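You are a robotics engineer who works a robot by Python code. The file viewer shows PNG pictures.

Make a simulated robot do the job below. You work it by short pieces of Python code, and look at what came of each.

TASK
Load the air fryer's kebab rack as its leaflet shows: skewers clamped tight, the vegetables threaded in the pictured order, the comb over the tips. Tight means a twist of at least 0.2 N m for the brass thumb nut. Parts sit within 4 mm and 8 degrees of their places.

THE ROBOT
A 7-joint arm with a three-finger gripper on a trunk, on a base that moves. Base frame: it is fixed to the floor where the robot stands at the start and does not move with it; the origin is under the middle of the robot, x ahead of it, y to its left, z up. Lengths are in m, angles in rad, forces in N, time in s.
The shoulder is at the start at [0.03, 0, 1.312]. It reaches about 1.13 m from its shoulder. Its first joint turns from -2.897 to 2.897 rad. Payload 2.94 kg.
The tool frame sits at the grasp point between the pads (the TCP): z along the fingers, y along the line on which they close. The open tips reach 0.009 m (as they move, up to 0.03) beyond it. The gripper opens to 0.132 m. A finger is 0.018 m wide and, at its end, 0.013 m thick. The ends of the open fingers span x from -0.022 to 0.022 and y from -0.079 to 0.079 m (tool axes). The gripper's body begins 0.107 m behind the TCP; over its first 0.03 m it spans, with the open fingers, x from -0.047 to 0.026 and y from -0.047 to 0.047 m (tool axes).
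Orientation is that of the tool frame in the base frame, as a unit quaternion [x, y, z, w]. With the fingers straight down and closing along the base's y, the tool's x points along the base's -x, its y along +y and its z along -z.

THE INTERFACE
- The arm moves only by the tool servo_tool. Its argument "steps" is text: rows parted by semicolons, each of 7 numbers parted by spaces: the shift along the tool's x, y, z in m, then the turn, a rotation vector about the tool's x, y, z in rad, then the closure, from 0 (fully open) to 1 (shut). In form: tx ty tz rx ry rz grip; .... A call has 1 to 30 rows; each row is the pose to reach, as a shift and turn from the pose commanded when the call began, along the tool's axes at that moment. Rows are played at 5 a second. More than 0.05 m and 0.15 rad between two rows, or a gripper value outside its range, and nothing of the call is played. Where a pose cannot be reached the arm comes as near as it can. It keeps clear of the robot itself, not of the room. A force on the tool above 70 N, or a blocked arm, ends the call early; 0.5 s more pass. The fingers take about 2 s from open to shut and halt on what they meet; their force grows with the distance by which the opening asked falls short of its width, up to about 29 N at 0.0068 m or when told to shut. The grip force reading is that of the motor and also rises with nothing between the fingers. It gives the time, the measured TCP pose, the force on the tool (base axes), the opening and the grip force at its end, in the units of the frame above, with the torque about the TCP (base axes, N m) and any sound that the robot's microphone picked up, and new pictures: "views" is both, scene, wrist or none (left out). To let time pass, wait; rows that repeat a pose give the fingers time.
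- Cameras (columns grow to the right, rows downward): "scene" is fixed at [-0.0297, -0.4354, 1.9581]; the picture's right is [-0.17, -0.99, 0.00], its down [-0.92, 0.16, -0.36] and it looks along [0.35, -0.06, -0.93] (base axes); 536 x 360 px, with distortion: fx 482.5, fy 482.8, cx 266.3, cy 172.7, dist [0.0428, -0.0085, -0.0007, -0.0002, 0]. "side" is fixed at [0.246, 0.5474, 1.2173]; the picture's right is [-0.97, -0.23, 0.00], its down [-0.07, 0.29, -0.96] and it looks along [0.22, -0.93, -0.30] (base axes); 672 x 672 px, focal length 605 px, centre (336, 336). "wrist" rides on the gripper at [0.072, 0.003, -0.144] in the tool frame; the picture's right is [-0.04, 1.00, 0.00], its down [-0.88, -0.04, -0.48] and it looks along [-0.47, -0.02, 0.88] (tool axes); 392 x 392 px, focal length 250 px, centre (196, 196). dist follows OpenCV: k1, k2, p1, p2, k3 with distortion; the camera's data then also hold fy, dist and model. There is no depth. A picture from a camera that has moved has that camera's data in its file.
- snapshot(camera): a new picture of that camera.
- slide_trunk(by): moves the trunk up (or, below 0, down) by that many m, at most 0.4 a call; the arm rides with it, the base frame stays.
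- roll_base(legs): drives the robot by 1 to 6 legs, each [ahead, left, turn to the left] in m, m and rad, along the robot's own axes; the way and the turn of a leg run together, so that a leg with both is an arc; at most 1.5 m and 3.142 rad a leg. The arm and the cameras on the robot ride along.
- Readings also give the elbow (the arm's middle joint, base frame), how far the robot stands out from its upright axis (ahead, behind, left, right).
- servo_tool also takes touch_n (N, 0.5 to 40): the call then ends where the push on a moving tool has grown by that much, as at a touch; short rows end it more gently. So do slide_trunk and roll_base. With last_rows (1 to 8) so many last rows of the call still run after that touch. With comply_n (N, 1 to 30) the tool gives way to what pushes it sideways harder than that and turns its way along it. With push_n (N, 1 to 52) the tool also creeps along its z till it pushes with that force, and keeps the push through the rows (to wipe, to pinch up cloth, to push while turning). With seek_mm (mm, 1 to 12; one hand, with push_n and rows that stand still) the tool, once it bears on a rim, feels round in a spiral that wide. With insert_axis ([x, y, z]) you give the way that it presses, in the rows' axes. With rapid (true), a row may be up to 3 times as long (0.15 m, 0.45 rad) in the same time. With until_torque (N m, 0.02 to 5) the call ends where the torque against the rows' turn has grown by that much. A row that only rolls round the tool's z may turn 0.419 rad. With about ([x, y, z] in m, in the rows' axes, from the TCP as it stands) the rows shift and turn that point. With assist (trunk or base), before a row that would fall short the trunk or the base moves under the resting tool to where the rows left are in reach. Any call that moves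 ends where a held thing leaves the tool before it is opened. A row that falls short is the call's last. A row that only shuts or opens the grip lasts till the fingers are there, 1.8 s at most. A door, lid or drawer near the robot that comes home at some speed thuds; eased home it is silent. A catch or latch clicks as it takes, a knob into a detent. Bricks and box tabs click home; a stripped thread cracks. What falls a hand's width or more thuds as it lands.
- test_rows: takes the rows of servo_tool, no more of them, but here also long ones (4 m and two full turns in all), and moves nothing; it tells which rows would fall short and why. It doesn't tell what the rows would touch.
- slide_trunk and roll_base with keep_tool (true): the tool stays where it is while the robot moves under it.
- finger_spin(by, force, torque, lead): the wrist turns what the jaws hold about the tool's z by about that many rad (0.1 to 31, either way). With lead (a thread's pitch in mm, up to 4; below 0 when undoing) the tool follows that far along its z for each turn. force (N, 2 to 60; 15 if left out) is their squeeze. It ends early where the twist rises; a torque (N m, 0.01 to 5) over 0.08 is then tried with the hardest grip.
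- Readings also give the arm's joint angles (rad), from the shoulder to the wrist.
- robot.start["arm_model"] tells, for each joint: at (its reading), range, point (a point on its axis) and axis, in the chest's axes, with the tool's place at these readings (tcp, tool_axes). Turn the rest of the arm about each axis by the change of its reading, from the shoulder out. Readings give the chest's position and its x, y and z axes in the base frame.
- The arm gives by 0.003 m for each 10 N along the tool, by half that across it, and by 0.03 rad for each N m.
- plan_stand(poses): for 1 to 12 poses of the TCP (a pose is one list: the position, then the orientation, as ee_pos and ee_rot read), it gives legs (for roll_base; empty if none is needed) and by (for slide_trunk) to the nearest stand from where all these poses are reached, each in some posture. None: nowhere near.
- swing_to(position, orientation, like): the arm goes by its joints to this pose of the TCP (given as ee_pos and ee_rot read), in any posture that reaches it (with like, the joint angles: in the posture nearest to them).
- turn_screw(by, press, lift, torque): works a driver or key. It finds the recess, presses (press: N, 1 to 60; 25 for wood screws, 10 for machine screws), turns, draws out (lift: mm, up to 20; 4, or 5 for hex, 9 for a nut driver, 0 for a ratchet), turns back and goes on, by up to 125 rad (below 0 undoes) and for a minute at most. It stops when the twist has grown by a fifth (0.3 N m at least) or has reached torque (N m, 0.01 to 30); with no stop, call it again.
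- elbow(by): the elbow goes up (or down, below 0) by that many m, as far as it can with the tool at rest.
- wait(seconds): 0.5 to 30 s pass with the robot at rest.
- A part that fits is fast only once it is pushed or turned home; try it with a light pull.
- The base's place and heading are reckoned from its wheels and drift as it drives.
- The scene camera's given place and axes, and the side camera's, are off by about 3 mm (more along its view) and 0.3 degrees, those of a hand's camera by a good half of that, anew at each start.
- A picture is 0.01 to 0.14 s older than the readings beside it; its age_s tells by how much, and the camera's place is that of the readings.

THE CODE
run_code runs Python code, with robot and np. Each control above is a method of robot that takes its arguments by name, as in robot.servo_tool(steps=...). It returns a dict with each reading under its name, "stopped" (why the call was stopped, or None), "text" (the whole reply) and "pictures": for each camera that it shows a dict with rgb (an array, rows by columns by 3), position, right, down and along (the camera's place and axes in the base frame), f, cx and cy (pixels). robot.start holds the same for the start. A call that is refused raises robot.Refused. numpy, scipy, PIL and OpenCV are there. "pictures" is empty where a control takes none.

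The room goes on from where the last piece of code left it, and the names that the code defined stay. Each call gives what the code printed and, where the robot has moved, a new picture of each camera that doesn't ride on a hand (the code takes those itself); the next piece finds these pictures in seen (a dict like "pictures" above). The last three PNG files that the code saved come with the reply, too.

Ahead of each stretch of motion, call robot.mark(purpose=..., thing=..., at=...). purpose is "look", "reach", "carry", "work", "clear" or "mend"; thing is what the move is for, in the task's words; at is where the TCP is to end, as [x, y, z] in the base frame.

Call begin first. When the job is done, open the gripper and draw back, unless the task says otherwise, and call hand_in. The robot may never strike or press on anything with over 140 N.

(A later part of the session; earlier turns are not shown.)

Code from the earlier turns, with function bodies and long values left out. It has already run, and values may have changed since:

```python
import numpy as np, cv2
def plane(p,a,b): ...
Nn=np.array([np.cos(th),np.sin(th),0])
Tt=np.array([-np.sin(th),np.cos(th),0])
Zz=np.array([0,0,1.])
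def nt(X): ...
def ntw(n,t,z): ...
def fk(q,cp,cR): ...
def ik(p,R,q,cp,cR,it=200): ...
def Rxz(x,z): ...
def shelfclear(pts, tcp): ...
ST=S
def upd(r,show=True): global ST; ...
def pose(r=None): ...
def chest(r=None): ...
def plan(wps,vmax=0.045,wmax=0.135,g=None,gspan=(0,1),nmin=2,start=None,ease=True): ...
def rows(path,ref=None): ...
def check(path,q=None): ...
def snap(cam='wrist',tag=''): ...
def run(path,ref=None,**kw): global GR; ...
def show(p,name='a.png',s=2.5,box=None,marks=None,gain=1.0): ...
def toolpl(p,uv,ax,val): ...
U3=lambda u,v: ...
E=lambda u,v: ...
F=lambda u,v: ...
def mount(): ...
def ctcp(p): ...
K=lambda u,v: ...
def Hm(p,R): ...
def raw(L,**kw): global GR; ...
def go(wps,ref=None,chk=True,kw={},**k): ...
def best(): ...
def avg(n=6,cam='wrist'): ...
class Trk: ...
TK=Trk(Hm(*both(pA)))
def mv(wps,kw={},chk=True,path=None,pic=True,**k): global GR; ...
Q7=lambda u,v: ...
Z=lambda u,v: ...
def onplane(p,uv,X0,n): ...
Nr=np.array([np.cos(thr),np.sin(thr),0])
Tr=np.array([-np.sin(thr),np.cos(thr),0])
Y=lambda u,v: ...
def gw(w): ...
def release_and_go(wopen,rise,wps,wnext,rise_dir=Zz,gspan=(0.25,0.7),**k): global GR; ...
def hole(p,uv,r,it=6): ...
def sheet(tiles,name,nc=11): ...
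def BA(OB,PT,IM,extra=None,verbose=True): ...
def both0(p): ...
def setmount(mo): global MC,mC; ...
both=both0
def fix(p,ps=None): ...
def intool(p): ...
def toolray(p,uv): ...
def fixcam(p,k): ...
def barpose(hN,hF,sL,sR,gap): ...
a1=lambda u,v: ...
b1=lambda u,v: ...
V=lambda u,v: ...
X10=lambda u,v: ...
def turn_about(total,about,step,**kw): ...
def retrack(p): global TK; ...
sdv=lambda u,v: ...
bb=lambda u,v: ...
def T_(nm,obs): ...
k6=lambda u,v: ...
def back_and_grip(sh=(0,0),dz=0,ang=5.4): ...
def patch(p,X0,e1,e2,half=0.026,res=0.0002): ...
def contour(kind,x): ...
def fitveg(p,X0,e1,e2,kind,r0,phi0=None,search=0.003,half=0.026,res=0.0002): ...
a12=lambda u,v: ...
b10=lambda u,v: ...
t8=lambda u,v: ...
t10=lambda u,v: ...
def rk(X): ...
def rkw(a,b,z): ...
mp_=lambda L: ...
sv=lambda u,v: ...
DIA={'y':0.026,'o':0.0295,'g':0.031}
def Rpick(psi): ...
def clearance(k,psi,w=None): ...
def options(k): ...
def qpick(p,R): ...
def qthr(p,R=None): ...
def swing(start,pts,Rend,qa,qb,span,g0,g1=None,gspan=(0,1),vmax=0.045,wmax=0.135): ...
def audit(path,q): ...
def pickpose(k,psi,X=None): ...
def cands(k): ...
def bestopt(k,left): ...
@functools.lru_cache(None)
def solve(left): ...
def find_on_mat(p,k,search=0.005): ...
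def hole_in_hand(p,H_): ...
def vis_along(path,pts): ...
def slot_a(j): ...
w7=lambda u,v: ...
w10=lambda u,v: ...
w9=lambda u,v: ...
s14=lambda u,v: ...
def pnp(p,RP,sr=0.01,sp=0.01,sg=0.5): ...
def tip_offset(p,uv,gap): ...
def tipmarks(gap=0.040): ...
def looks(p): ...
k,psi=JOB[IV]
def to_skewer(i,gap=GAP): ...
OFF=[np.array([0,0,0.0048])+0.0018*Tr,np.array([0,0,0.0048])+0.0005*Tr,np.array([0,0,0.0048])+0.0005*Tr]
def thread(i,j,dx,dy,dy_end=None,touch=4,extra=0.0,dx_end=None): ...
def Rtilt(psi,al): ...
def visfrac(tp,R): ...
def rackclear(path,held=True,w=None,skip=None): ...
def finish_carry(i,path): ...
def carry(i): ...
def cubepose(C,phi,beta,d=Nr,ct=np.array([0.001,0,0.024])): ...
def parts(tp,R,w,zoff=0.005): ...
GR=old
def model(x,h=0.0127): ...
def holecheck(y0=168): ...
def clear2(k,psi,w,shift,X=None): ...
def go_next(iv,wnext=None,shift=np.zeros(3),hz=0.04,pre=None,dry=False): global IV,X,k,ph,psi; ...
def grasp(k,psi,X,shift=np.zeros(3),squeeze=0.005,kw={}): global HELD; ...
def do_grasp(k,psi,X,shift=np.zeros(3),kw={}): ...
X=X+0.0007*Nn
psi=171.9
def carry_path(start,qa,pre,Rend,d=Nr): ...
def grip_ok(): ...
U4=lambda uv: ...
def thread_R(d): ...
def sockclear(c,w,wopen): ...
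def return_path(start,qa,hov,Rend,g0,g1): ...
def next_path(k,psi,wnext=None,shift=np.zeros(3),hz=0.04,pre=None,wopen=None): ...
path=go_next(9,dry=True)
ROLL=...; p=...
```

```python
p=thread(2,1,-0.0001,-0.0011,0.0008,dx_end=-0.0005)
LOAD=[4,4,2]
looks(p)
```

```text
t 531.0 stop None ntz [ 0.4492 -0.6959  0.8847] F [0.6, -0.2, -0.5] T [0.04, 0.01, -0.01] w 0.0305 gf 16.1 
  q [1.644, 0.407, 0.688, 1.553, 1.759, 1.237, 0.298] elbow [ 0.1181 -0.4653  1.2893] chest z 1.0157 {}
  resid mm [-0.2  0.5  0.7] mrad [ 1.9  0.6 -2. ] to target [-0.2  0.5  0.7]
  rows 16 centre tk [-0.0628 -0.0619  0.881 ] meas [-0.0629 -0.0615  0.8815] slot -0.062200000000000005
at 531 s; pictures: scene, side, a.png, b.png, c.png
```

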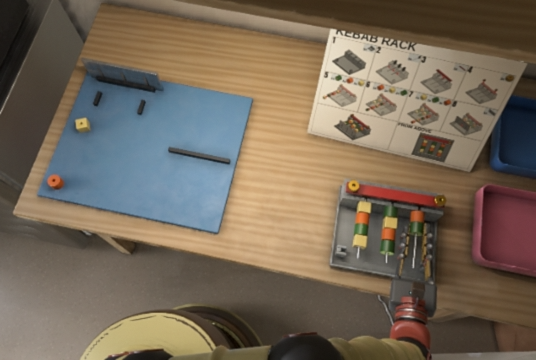

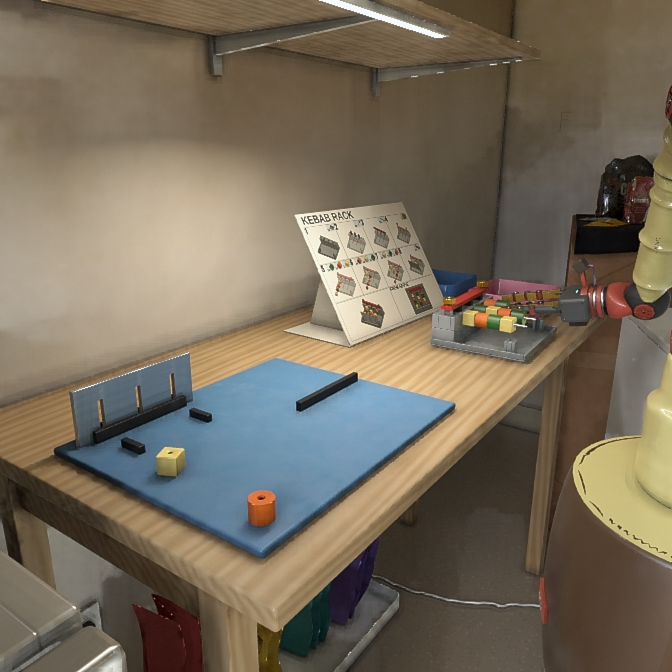

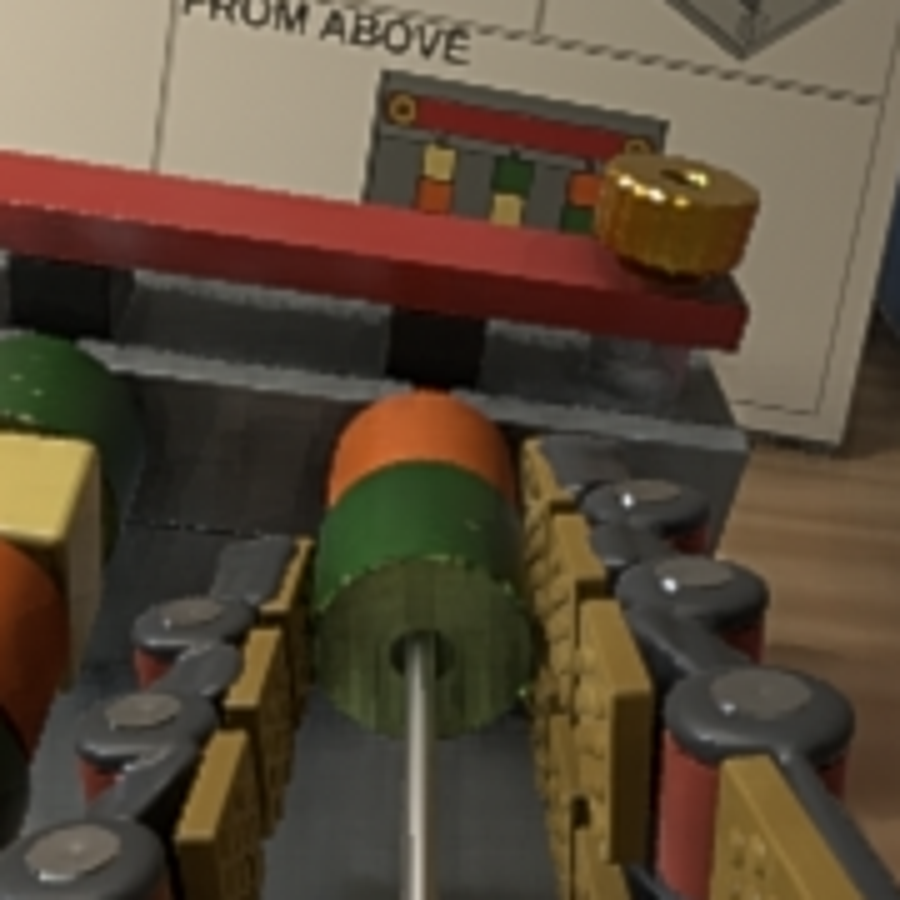

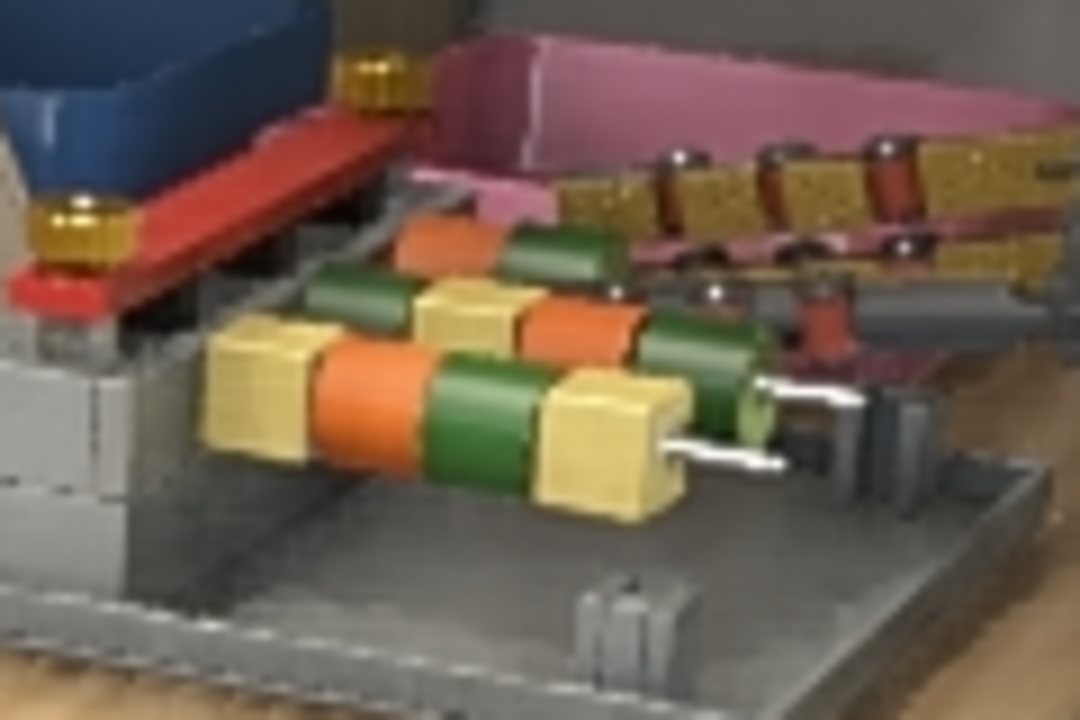

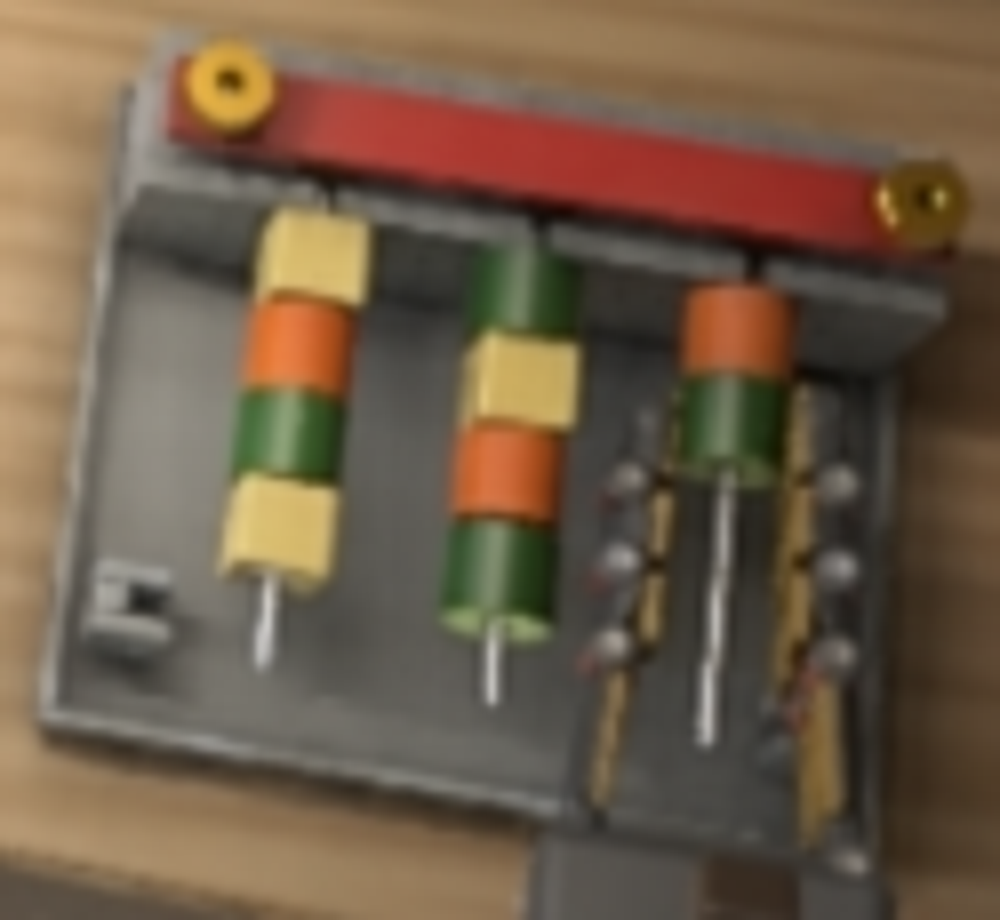

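```python
ps_=np.radians(114.9);SH=0.0045*(np.cos(ps_)*Nn+np.sin(ps_)*Tt)+np.array([0,0,0.001])
p=go_next(10,shift=SH)
```

```text
rows 27 shelf 0.12 ikerr 0.0 qend [-0.26  0.43  0.36  1.32 -0.23  1.09  1.89] maxdq [0.12 0.05 0.05 0.05 0.15 0.06 0.1 ]
  wrist dist min 0.541 wrist z min 0.94 qmin [-0.26  0.16  0.33  1.32 -0.23  1.09  0.3 ] qmax [1.67 0.43 0.69 1.61 1.76 1.47 1.89]
  low z [0.852 0.874 0.91  0.923 0.929 0.934 0.938 0.942 0.945 0.946 0.947 0.948 0.948 0.948 0.947 0.947 0.945 0.944 0.942 0.94  0.937 0.932 0.925 0.916 0.906 0.883 0.87 ]
rack [0.    0.    0.02  0.023 0.03  0.037 0.039 0.034 0.029 0.037 0.061 0.089 0.09  0.09 ]
every row is in reach clear {1: np.float64(0.0282), 'floor': np.float64(0.0037)}
t 537.5 stop None ntz [0.5797 0.1698 0.9116] F [-1.0, -0.3, 0.5] T [-0.03, -0.03, -0.02] w 0.0381 gf 0.1 
  q [-0.267, 0.408, 0.367, 1.328, -0.232, 1.086, 1.885] elbow [ 0.2487 -0.0095  1.3537] chest z 1.0142 {}
  resid mm [-2.   2.7  2.1] mrad [ 0.1 -3.3  1.5] to target [-2.   2.7  2.1]
  found y_left [0.5848 0.1598 0.858 ] moved [-0.2  0.5  0. ] dia 0.0255 ang 25.5
at 538 s; pictures: scene, side, a.png, b.png, c.png
```

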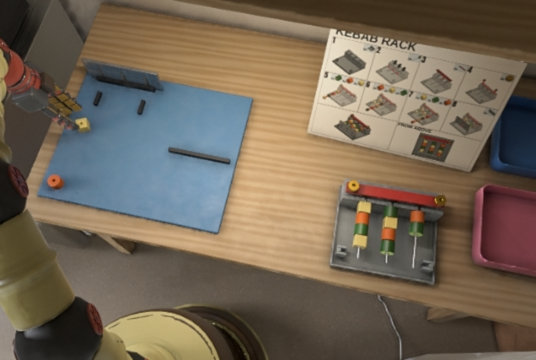

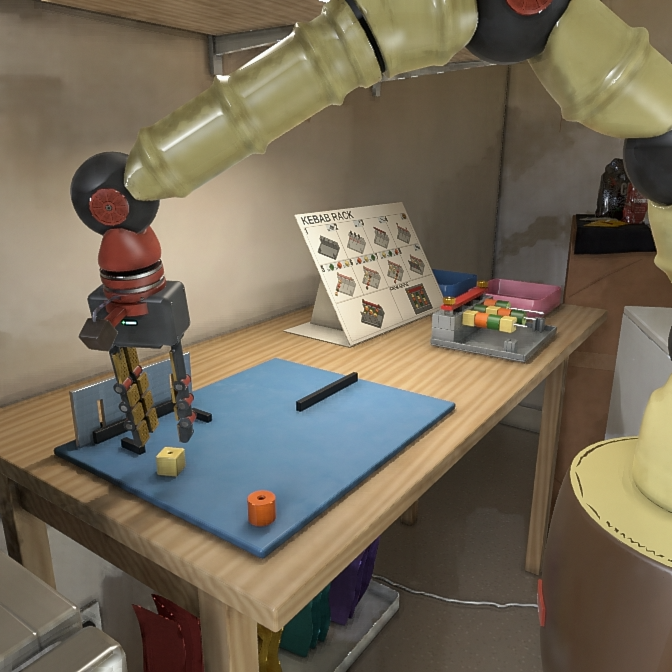

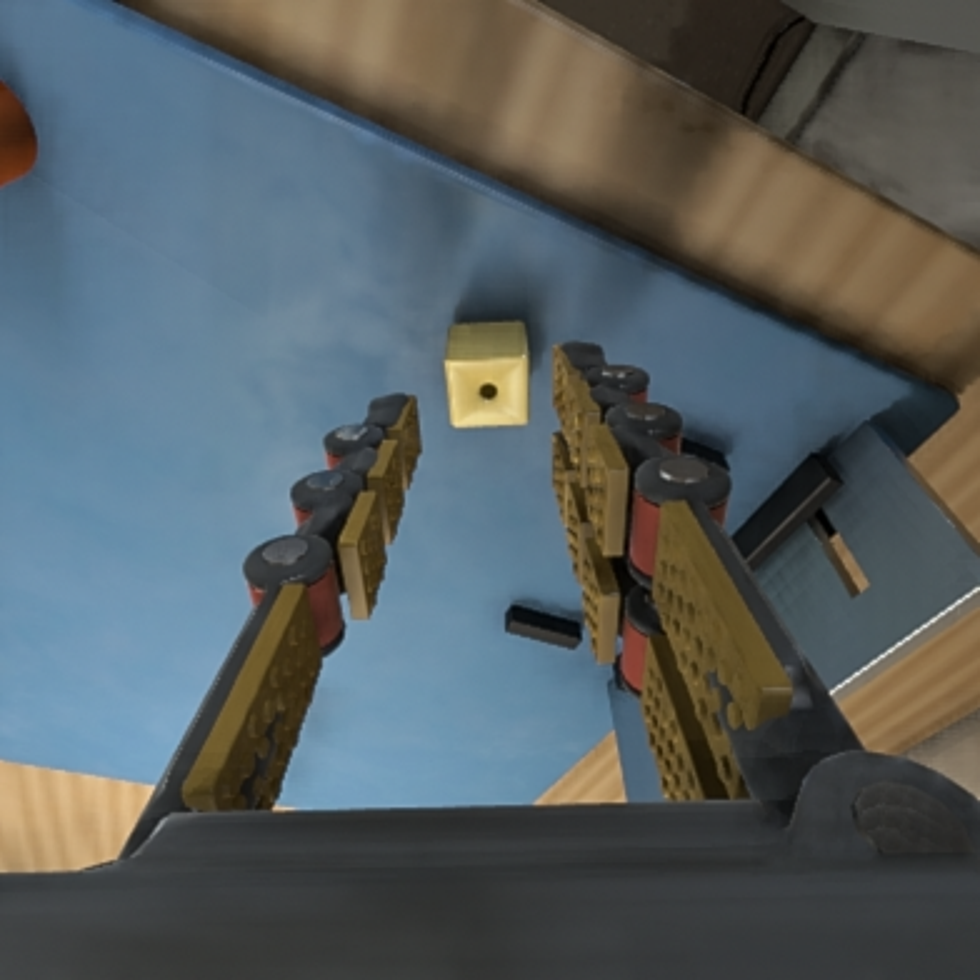

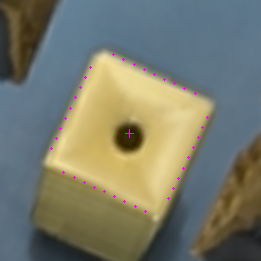

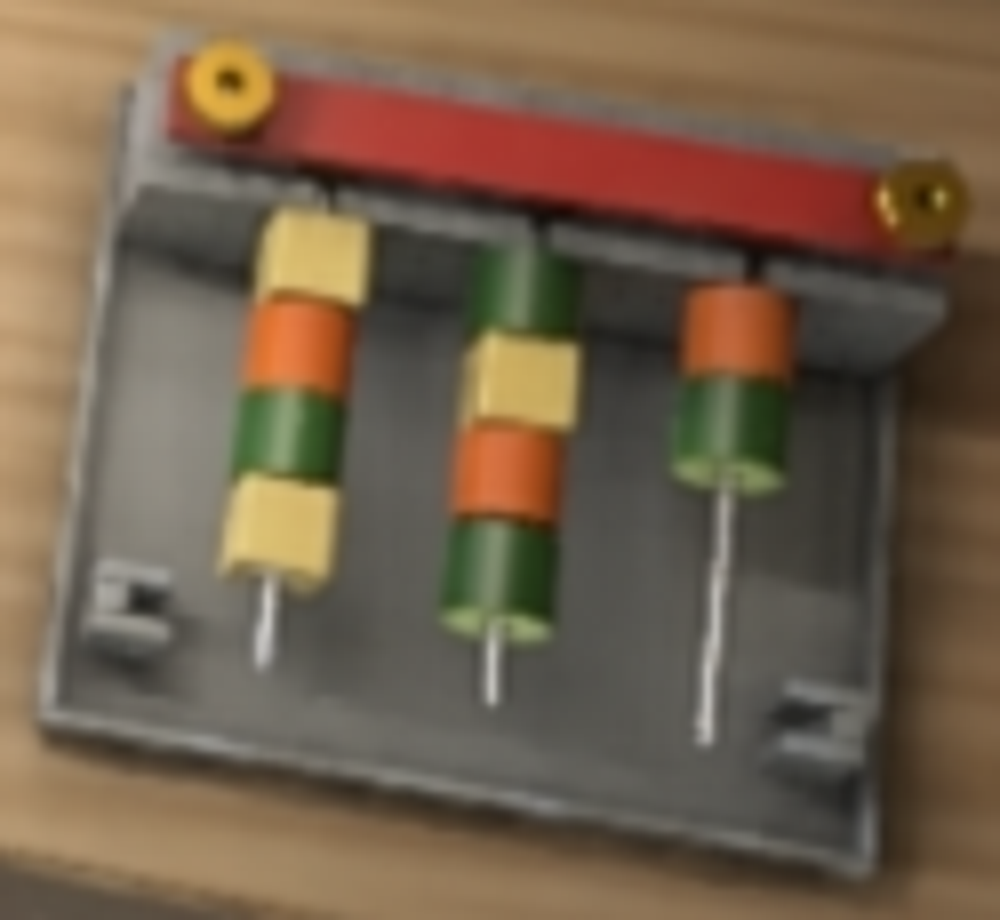

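```python
PCOMB4=p
dlt=TK.get()[0]-both(p)[0];print(nt(dlt));X=X+dlt*[1,1,0];psi=115.3
p=do_grasp(k,psi,X,SH)
show(intool(p),'c.png',7,box=(140,70,280,210),marks=np.array([HELD['c']]))
ok=(not ST['stopped']) and abs(ST['width']-0.0262)<0.001 and ST['grasp_force']>10 and -0.0085<HELD['c'][0]<-0.0045
print(ok)
if ok:
    ROLL=0.0
    OFF[2]=np.array([0,0,0.0047])+0.0015*Tr
    print(sockclear(HELD['c'],0.026,0.036))
    p=carry(2)
    if p is not None:show(p,'b.png',4,box=(10,30,260,230))
```

```text
[ 0.0011 -0.0021 -0.0012]
t 541.1 stop None ntz [0.5821 0.1649 0.8684] F [0.0, 0.1, -0.2] T [0.02, 0.0, -0.01] w 0.0259 gf 16.4 
  q [-0.258, 0.438, 0.4, 1.337, -0.244, 1.019, 1.899] elbow [ 0.2623 -0.0004  1.3385] chest z 1.0142 {}
  resid mm [ 0.4 -0.8 -0.6] mrad [-6.1  1.3 -4.7] to target [ 0.4 -0.8 -0.6]
  in hand: top centre [-0.0053 -0.0002  0.0126] axis [0.2105 0.002  0.9776] dia 0.0246 ph 0.013
fit [-0.0053 -0.0002  0.0126] hole [-0.0045  0.0001  0.0124]
True
[0.0032 0.0053 0.0065]
rows 29 shelf 0.123 ikerr 0.0 qend [1.91 0.42 0.67 1.57 1.48 1.38 0.5 ] maxdq [0.13 0.09 0.04 0.08 0.12 0.1  0.08]
  wrist dist min 0.506 wrist z min 0.945 qmin [-0.25  0.14  0.32  1.28 -0.23  1.05  0.5 ] qmax [1.93 0.44 0.67 1.69 1.48 1.47 1.88]
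  low z [0.852 0.884 0.898 0.911 0.921 0.928 0.932 0.935 0.937 0.938 0.939 0.939 0.939 0.938 0.937 0.936 0.935 0.933 0.931 0.928 0.925 0.922 0.917 0.913 0.902 0.873 0.861 0.861 0.861]
rack [0.09  0.09  0.09  0.09  0.09  0.09  0.09  0.09  0.09  0.09  0.09  0.09  0.09  0.09  0.09  0.09  0.09  0.09  0.071 0.053 0.042 0.047 0.049 0.048 0.049 0.044 0.037 0.032 0.029]
every row is in reach
t 548.2 stop None ntz [ 0.3086 -0.6964  0.8893] F [-0.3, 0.6, -0.2] T [0.01, -0.01, -0.02] w 0.0259 gf 16.8 
  q [1.908, 0.386, 0.675, 1.599, 1.487, 1.372, 0.489] elbow [ 0.0409 -0.4704  1.2948] chest z 1.0143 {}
  resid mm [-1.3  0.8 -0.2] mrad [ 2.   3.9 -3. ] to target [-1.3  0.8 -0.2]
tk [-0.1903 -0.0593  0.8816] axis [ 1.     -0.0066 -0.0004]
meas [-0.1911 -0.0588  0.8814] axis [ 1.     -0.009  -0.0039]
[array([442.6, 898.5]), array([443.8, 507.5]), array([444.5, 293.7]), array([445. , 135.6])]
at 548 s; pictures: scene, side, c.png, a.png, b.png
```

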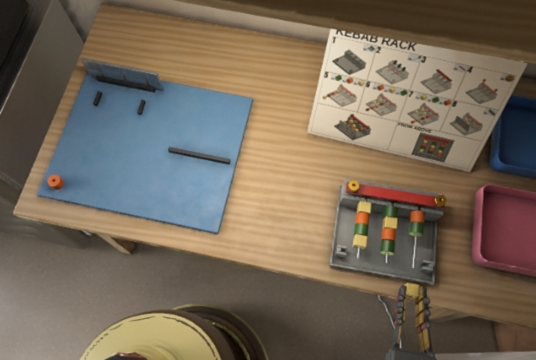

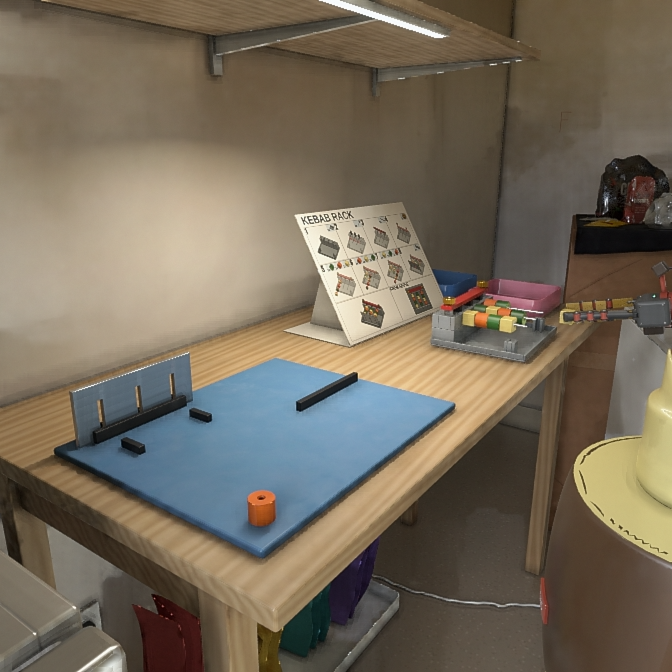

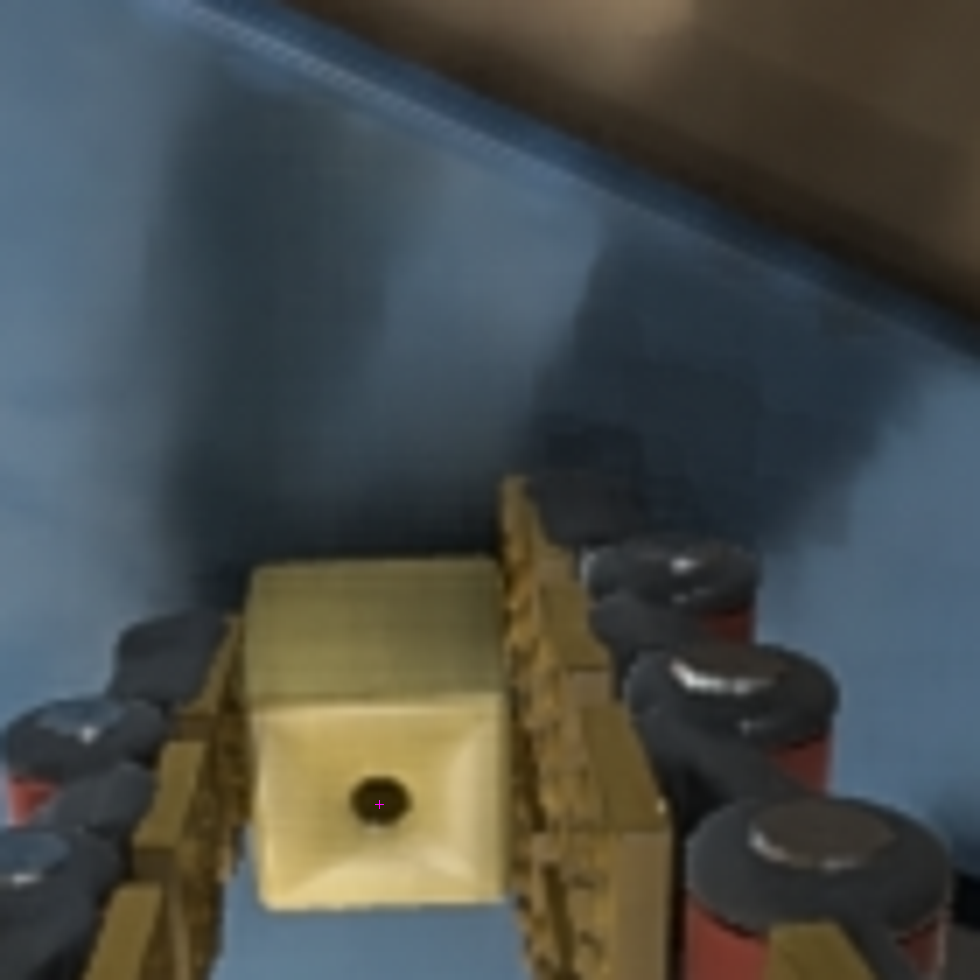

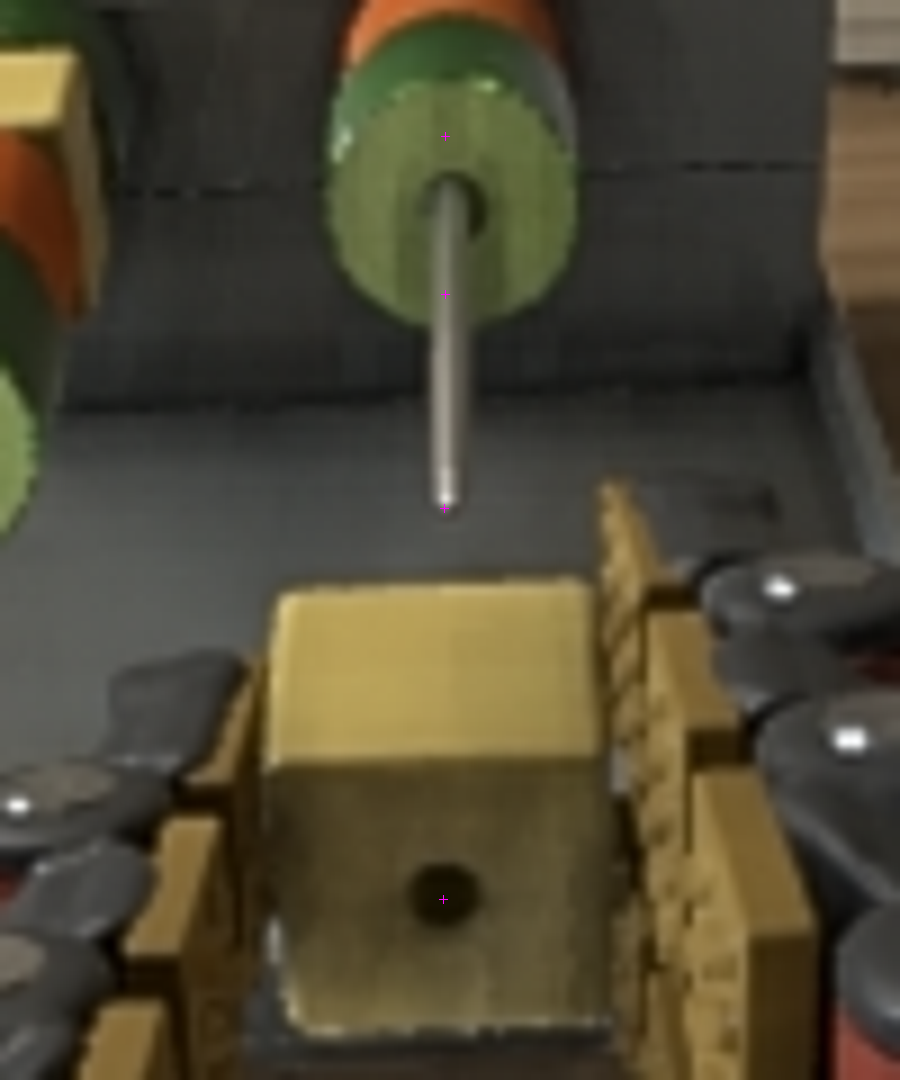

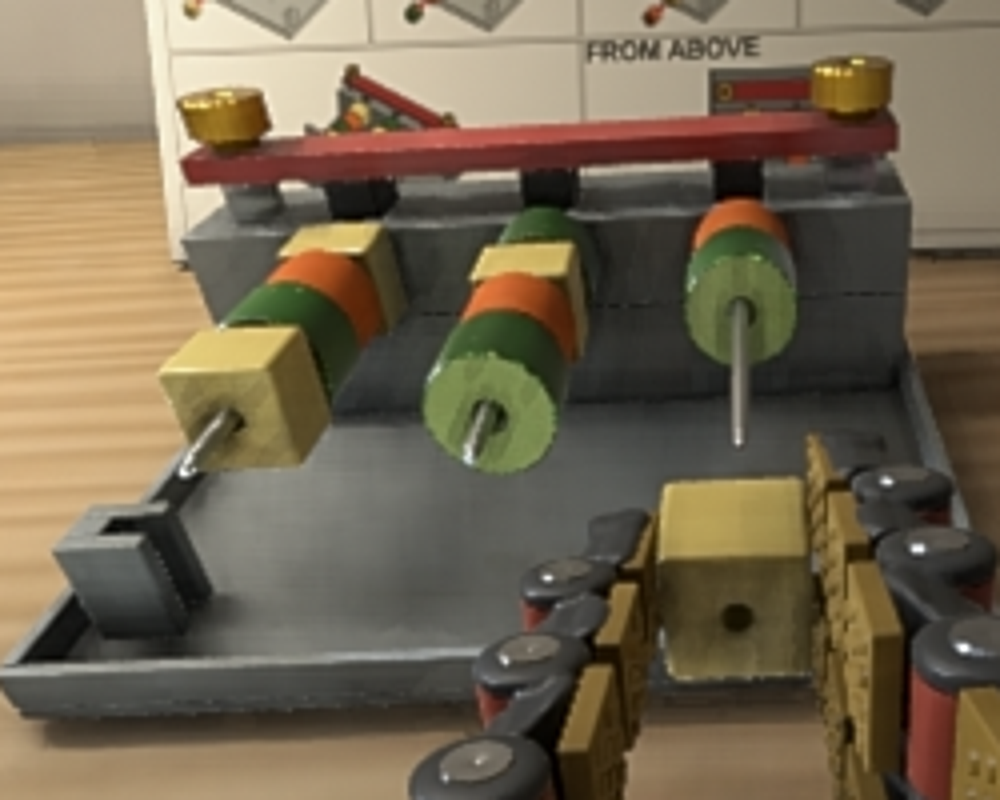

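```python
p=thread(2,2,0.0005,0.0003,0.0010,dx_end=-0.0002)
LOAD=[4,4,3]
looks(p)
pc=holecheck(170)
```

```text
t 553.9 stop None ntz [ 0.4227 -0.6966  0.8883] F [0.1, -0.3, 0.3] T [-0.06, 0.0, -0.03] w 0.0259 gf 16.8 
  q [1.698, 0.414, 0.665, 1.557, 1.665, 1.272, 0.515] elbow [ 0.1022 -0.4687  1.2914] chest z 1.0145 {}
  resid mm [-0.4 -0.3 -0.5] mrad [ 1.1  4.4 -1. ] to target [-0.4 -0.3 -0.5]
  rows 14 centre tk [-0.0898 -0.0609  0.8813] meas [-0.0901 -0.0611  0.8808] slot -0.0892
    [186 187 188 189 190 191 192 193 194 195 196 197 198 199 200 201 202]
184 [28 31 27 29 40 59 77 58 40 48 33 14 32 39 36 36 48]
185 [24 29 25 27 42 66 89 70 44 51 36 14 29 34 31 35 51]
186 [ 23  30  28  27  44  73 100  78  48  54  36  19  35  35  33  39  54]
187 [ 24  31  30  31  49  79 114  88  52  54  39  30  41  37  32  38  56]
188 [ 25  32  30  37  60  84 124  93  54  54  42  34  43  36  31  37  57]
192 [ 25  40  39  40  67 105 151 110  61  52  47  46  49  31  27  33  57]
200 [ 70  68  68  65  76 132 169 114  62  54  62  66  64  64  65  65  65]
202 [ 70  69  68  64  73 132 168  97  58  56  62  65  65  64  63  64  64]
206 [ 70  70  70  67  78 129 163  94  56  54  60  65  65  64  63  63  64]
210 [ 70  71  71  68  68 103 159  94  54  53  61  64  64  64  64  64  65]
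at 554 s; pictures: scene, side, b.png, c.png, a.png
```

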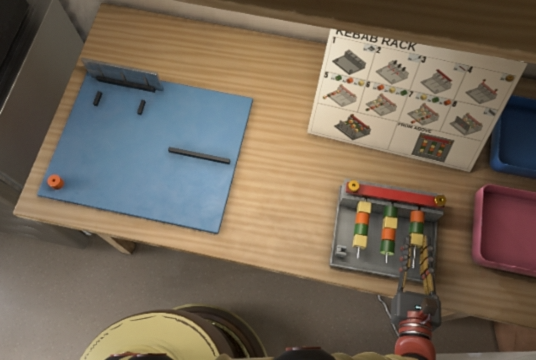

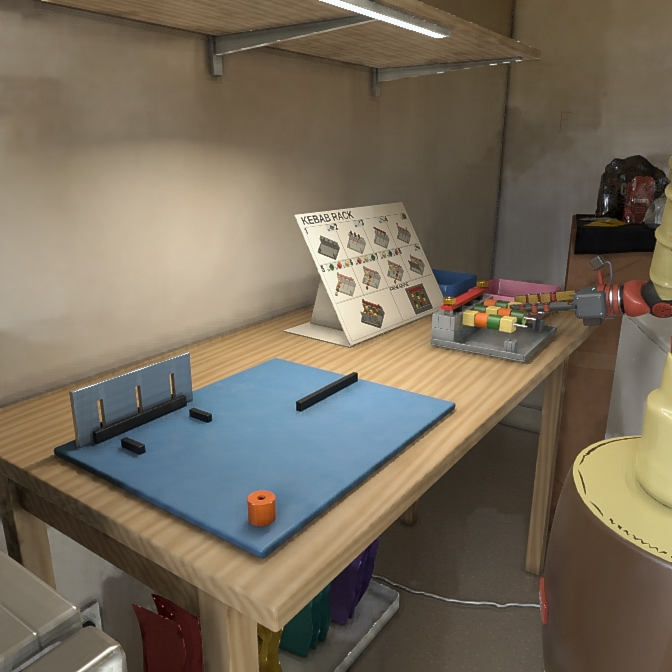

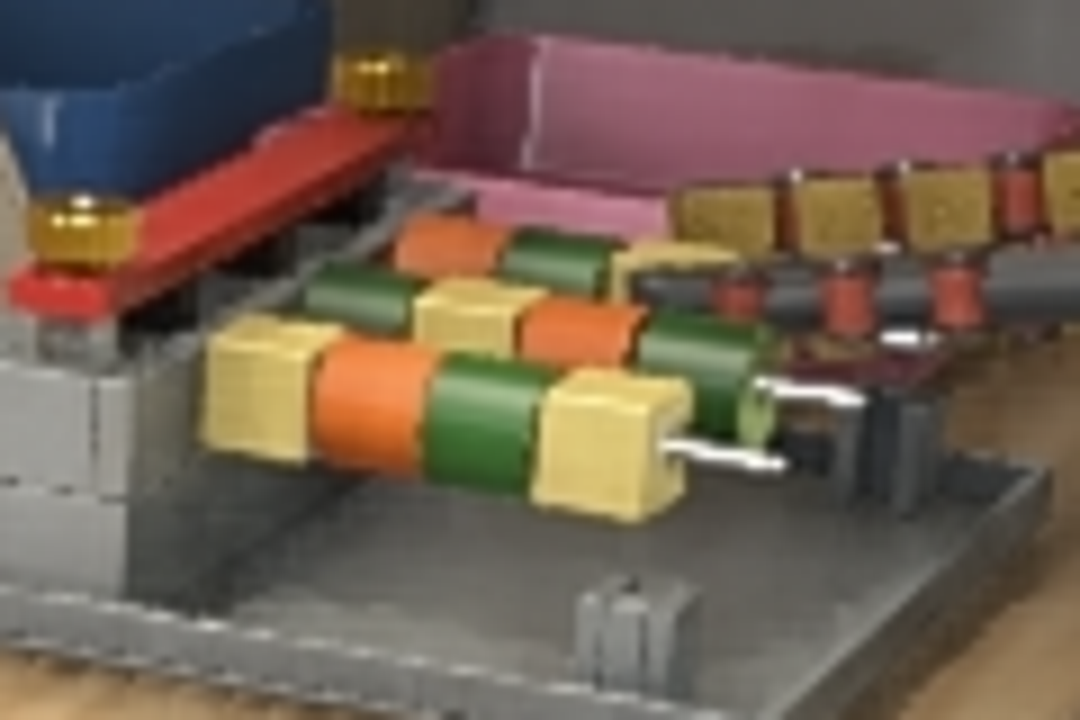

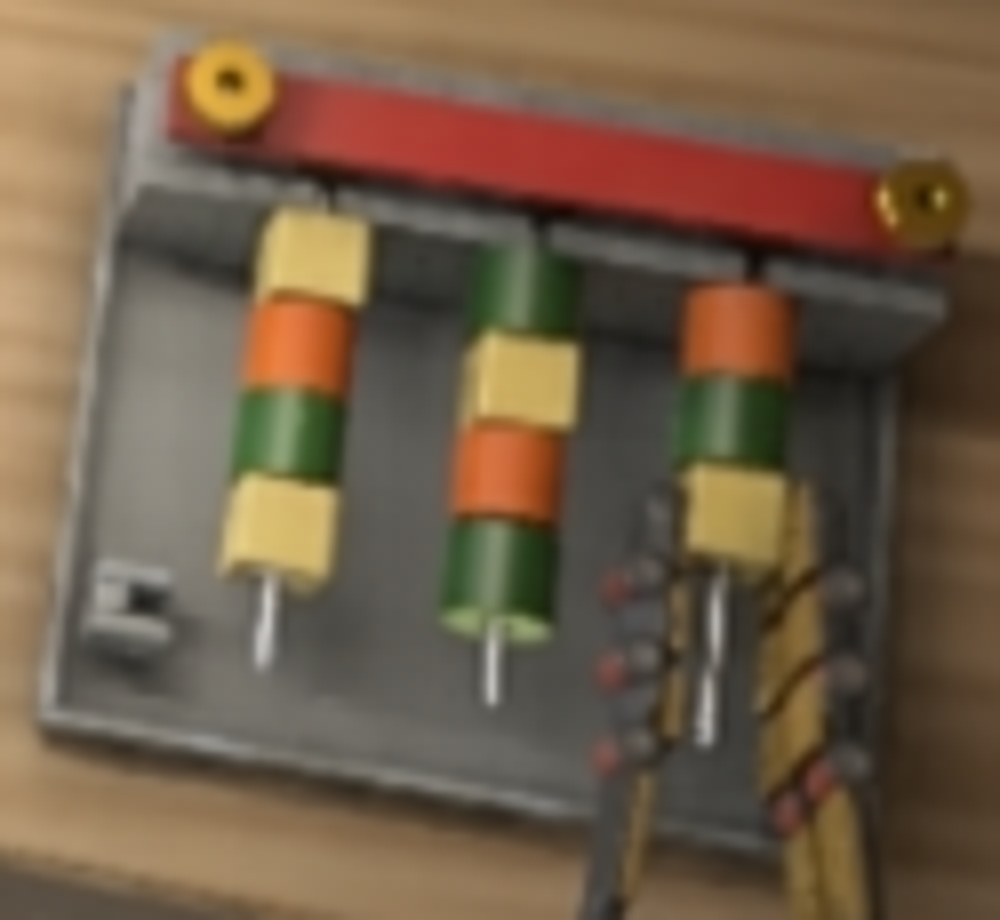

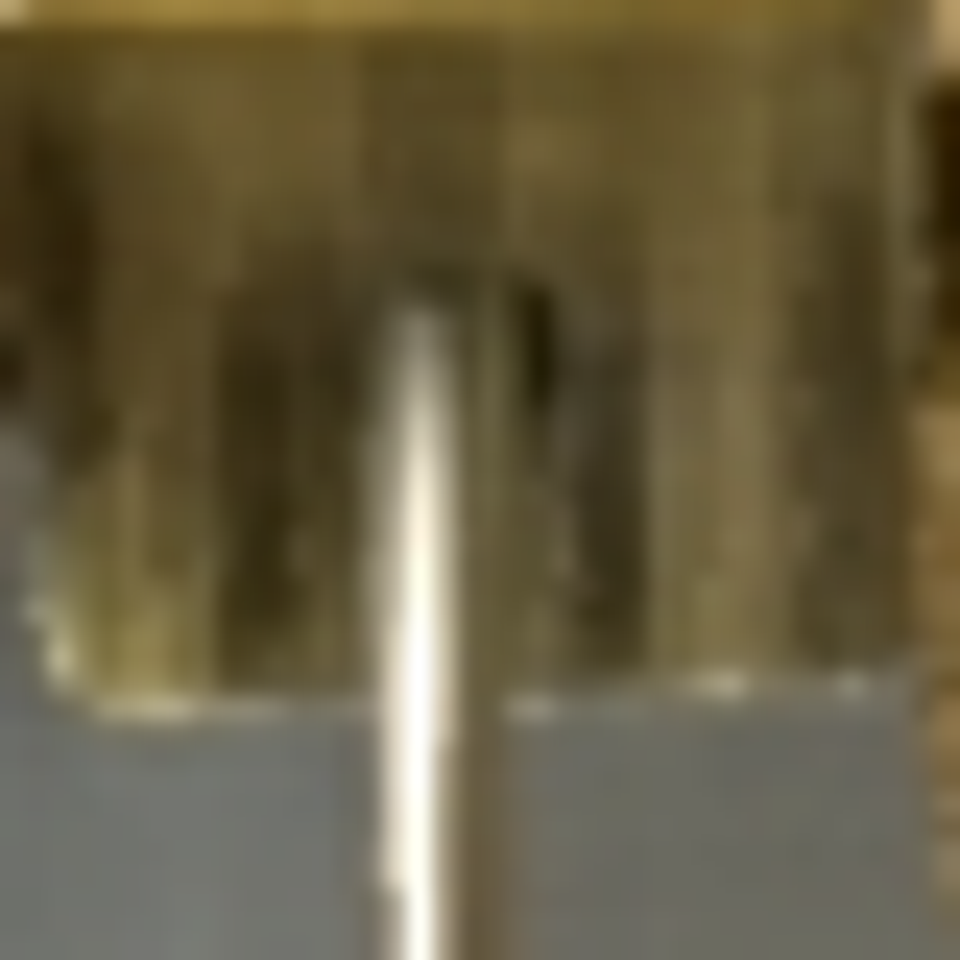

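```python
tp,R=TK.get()
p=mv(None,path=[(tp+0.0007*Tr,R,GR)]*3,chk=False)
pc=holecheck(170)
```

```text
t 554.6 stop None ntz [ 0.421  -0.6962  0.8879] F [-0.2, -0.6, -0.8] T [0.02, -0.03, -0.01] w 0.0259 gf 16.9 
  q [1.698, 0.412, 0.667, 1.56, 1.667, 1.272, 0.511] elbow [ 0.1022 -0.4687  1.2914] chest z 1.0145 {'mean force': [0.08, -0.16, 0.19]}
   ['mean force: [0.08, -0.16, 0.19]']
  resid mm [-1.5 -0.2 -0.3] mrad [ 0.9  4.1 -1.8] to target [-1.5 -0.2 -0.3]
    [186 187 188 189 190 191 192 193 194 195 196 197 198 199 200 201 202]
184 [27 27 28 32 29 18 49 71 96 71 49 46 40 35 36 36 34]
185 [ 23  25  26  33  27  18  53  79 104  75  53  52  39  31  36  36  35]
186 [ 23  24  26  33  27  19  59  92 118  83  57  56  36  30  40  39  39]
187 [ 25  23  27  39  32  25  62 102 131  90  61  56  36  33  41  38  42]
188 [ 26  23  25  40  29  25  64 107 139  95  62  57  36  42  42  35  41]
192 [ 24  26  27  41  40  35  72 128 161 107  64  63  42  34  37  30  30]
200 [ 69  68  69  71  72  68  76 136 172  99  57  57  63  66  66  65  65]
202 [ 70  70  70  71  71  67  73 133 167  96  56  54  62  64  64  64  63]
206 [ 70  70  72  71  71  70  63 107 171  97  53  52  61  63  63  63  62]
210 [ 70  70  72  72  71  70  61 105 175  97  51  51  57  61  61  61  61]
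at 555 s; pictures: scene, side, a.png
```

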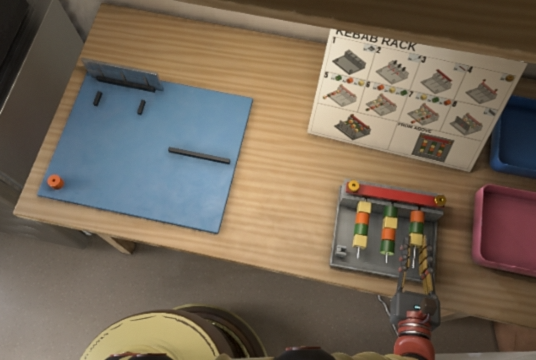

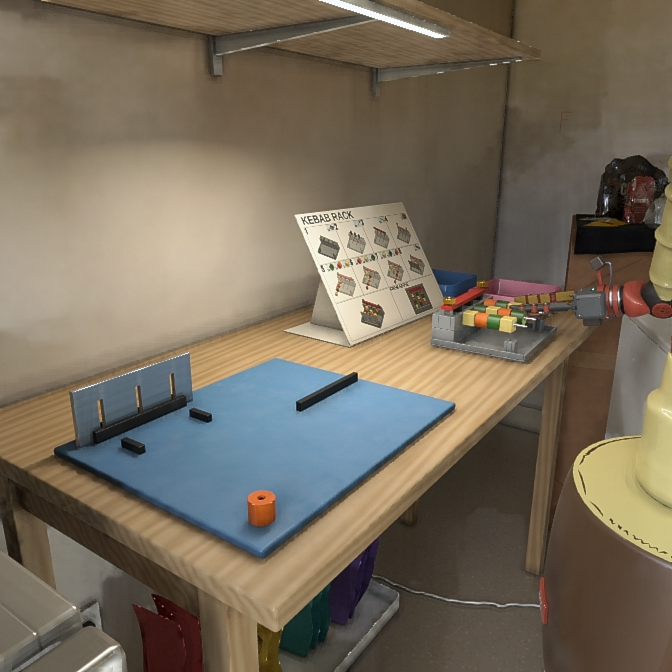

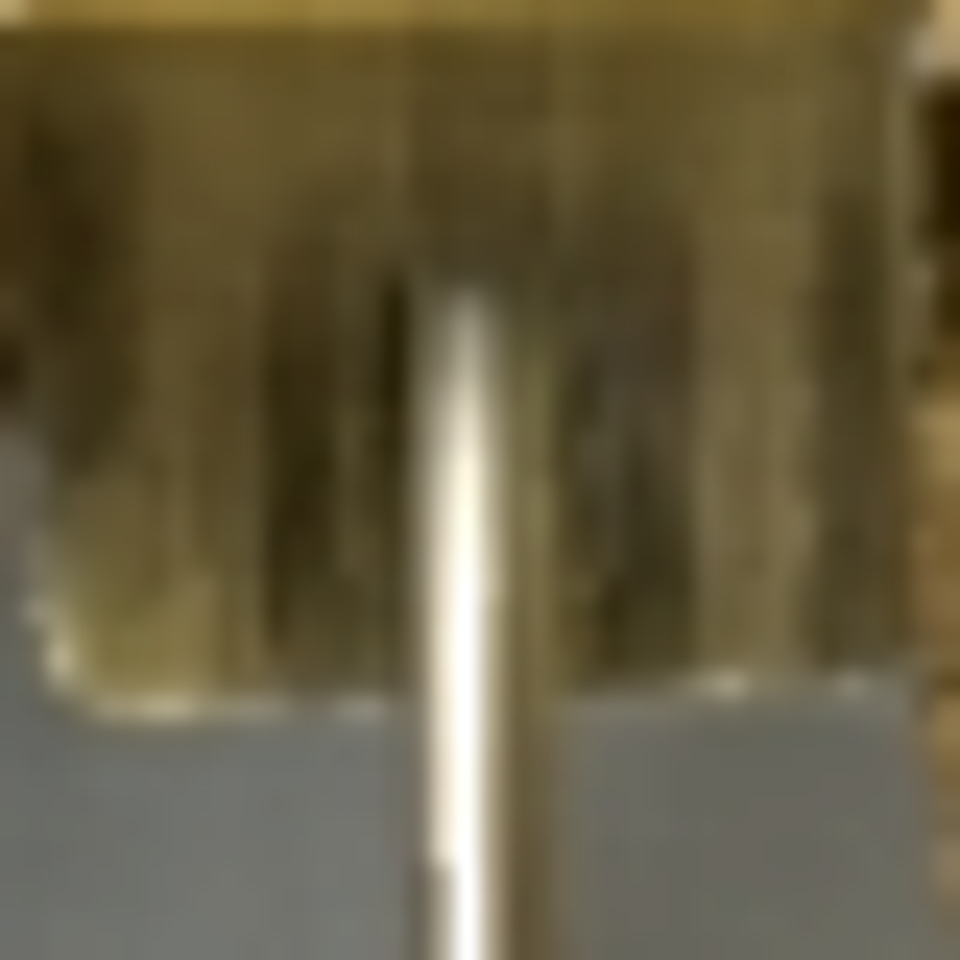

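```python
tp,R=TK.get()
p=mv(None,path=[(tp-0.0004*Tr,R,GR)]*3,chk=False)
pc=holecheck(170)
```

```text
t 555.3 stop None ntz [ 0.423  -0.6964  0.8893] F [0.0, -0.5, -0.3] T [-0.02, -0.01, -0.02] w 0.0259 gf 16.7 
  q [1.696, 0.412, 0.665, 1.559, 1.665, 1.272, 0.515] elbow [ 0.1022 -0.4687  1.2914] chest z 1.0145 {'mean force': [-0.24, 0.4, 0.05]}
   ['mean force: [-0.24, 0.4, 0.05]']
  resid mm [ 0.7 -0.2  0.9] mrad [ 0.6  4.1 -1.2] to target [ 0.7 -0.2  0.9]
    [186 187 188 189 190 191 192 193 194 195 196 197 198 199 200 201 202]
184 [30 32 31 31 24 39 50 42 34 44 50 20 31 37 37 37 39]
185 [24 28 28 29 22 44 64 62 42 48 52 20 28 30 33 35 37]
186 [23 27 30 29 24 48 73 72 48 52 55 23 29 30 33 37 39]
187 [24 25 31 33 30 52 72 83 57 55 60 30 34 34 32 36 42]
188 [24 25 32 35 31 57 76 91 62 57 63 34 38 42 31 33 41]
192 [ 23  29  40  39  44  80  99 114  77  62  67  44  43  38  27  26  34]
200 [ 72  72  74  75  74  78 113 114  80  62  58  74  76  77  75  74  72]
202 [ 72  73  74  73  70  76 111 110  79  63  58  72  75  74  74  73  71]
206 [ 73  74  74  74  71  76 116 102  75  60  57  70  72  71  70  70  70]
210 [ 75  75  77  76  71  88 154 103  70  58  54  65  67  66  66  66  68]
at 555 s; pictures: scene, side, a.png
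```

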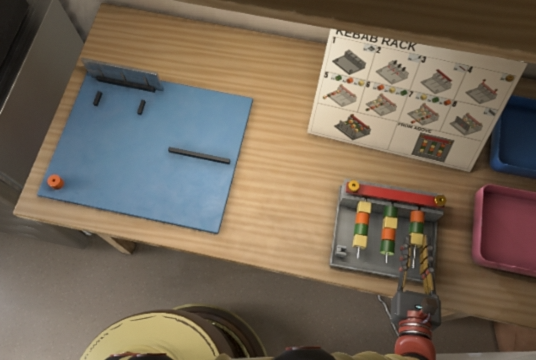

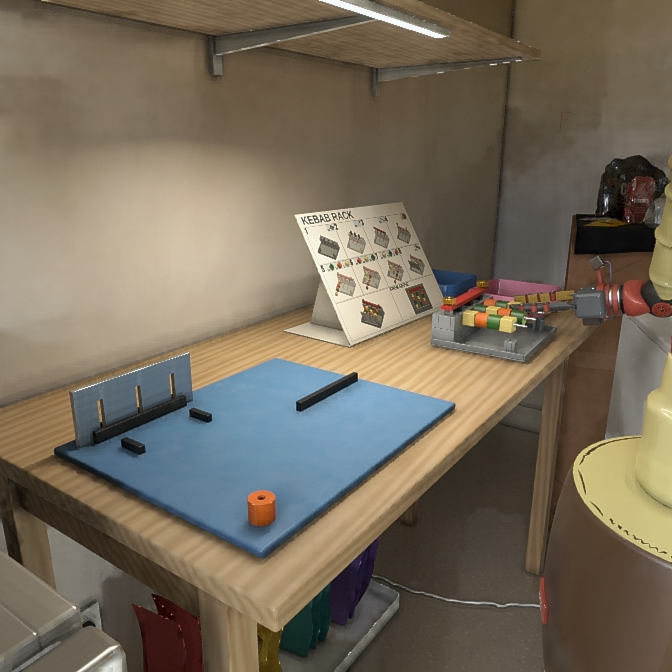

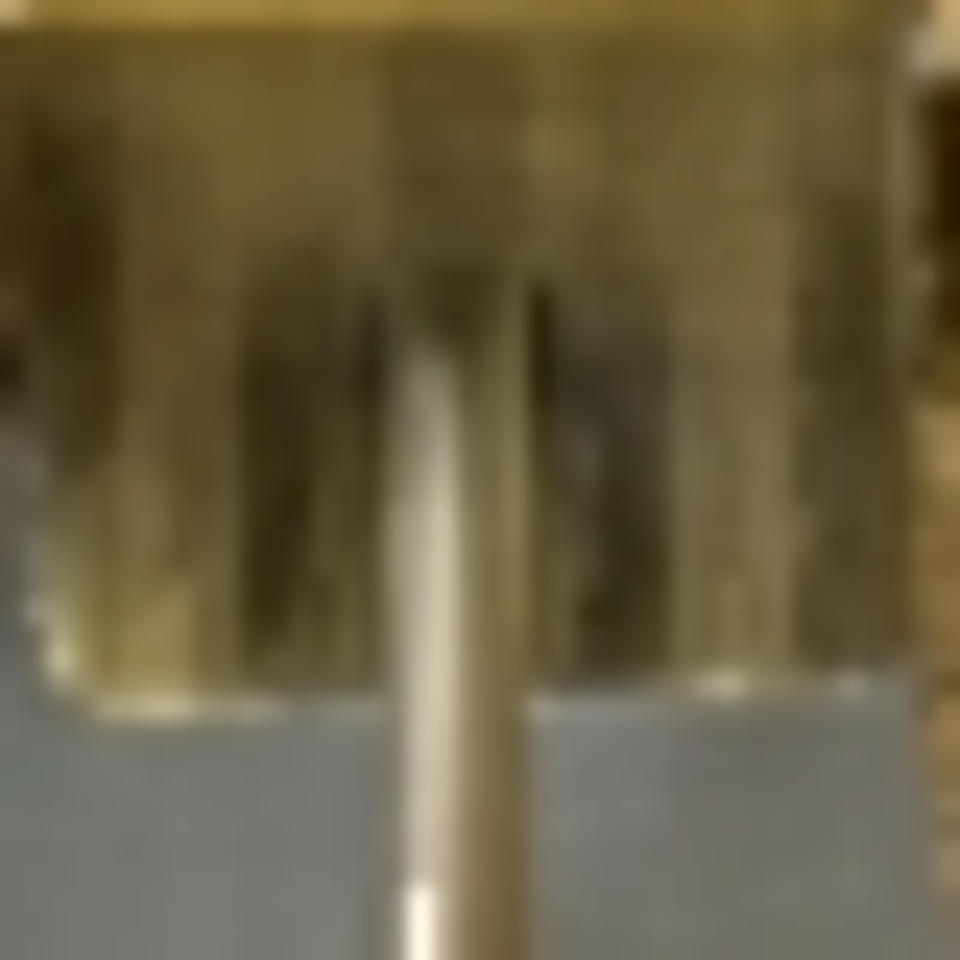

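```python
tp,R=TK.get()
robot.mark(purpose='clear',thing='yellow vegetable on the right skewer',at=list(tp))
p=mv(None,path=[(tp,R,gw(0.037))],chk=False)
show(p,'a.png',7,box=(130,80,270,220),gain=1.3)
```

```text
t 556.1 stop None ntz [ 0.4225 -0.6965  0.889 ] F [-0.3, 0.4, -1.2] T [-0.02, -0.01, -0.03] w 0.0366 gf 0.1 
  q [1.698, 0.415, 0.667, 1.555, 1.669, 1.279, 0.511] elbow [ 0.1036 -0.469   1.2873] chest z 1.0145 {'mean force': [0.29, 0.05, 0.18]}
   ['mean force: [0.29, 0.05, 0.18]']
  resid mm [-0.3 -0.3 -0.3] mrad [ 3.3 -3.1 -1.3] to target [-0.3 -0.3 -0.3]
at 556 s; pictures: scene, side, a.png
```

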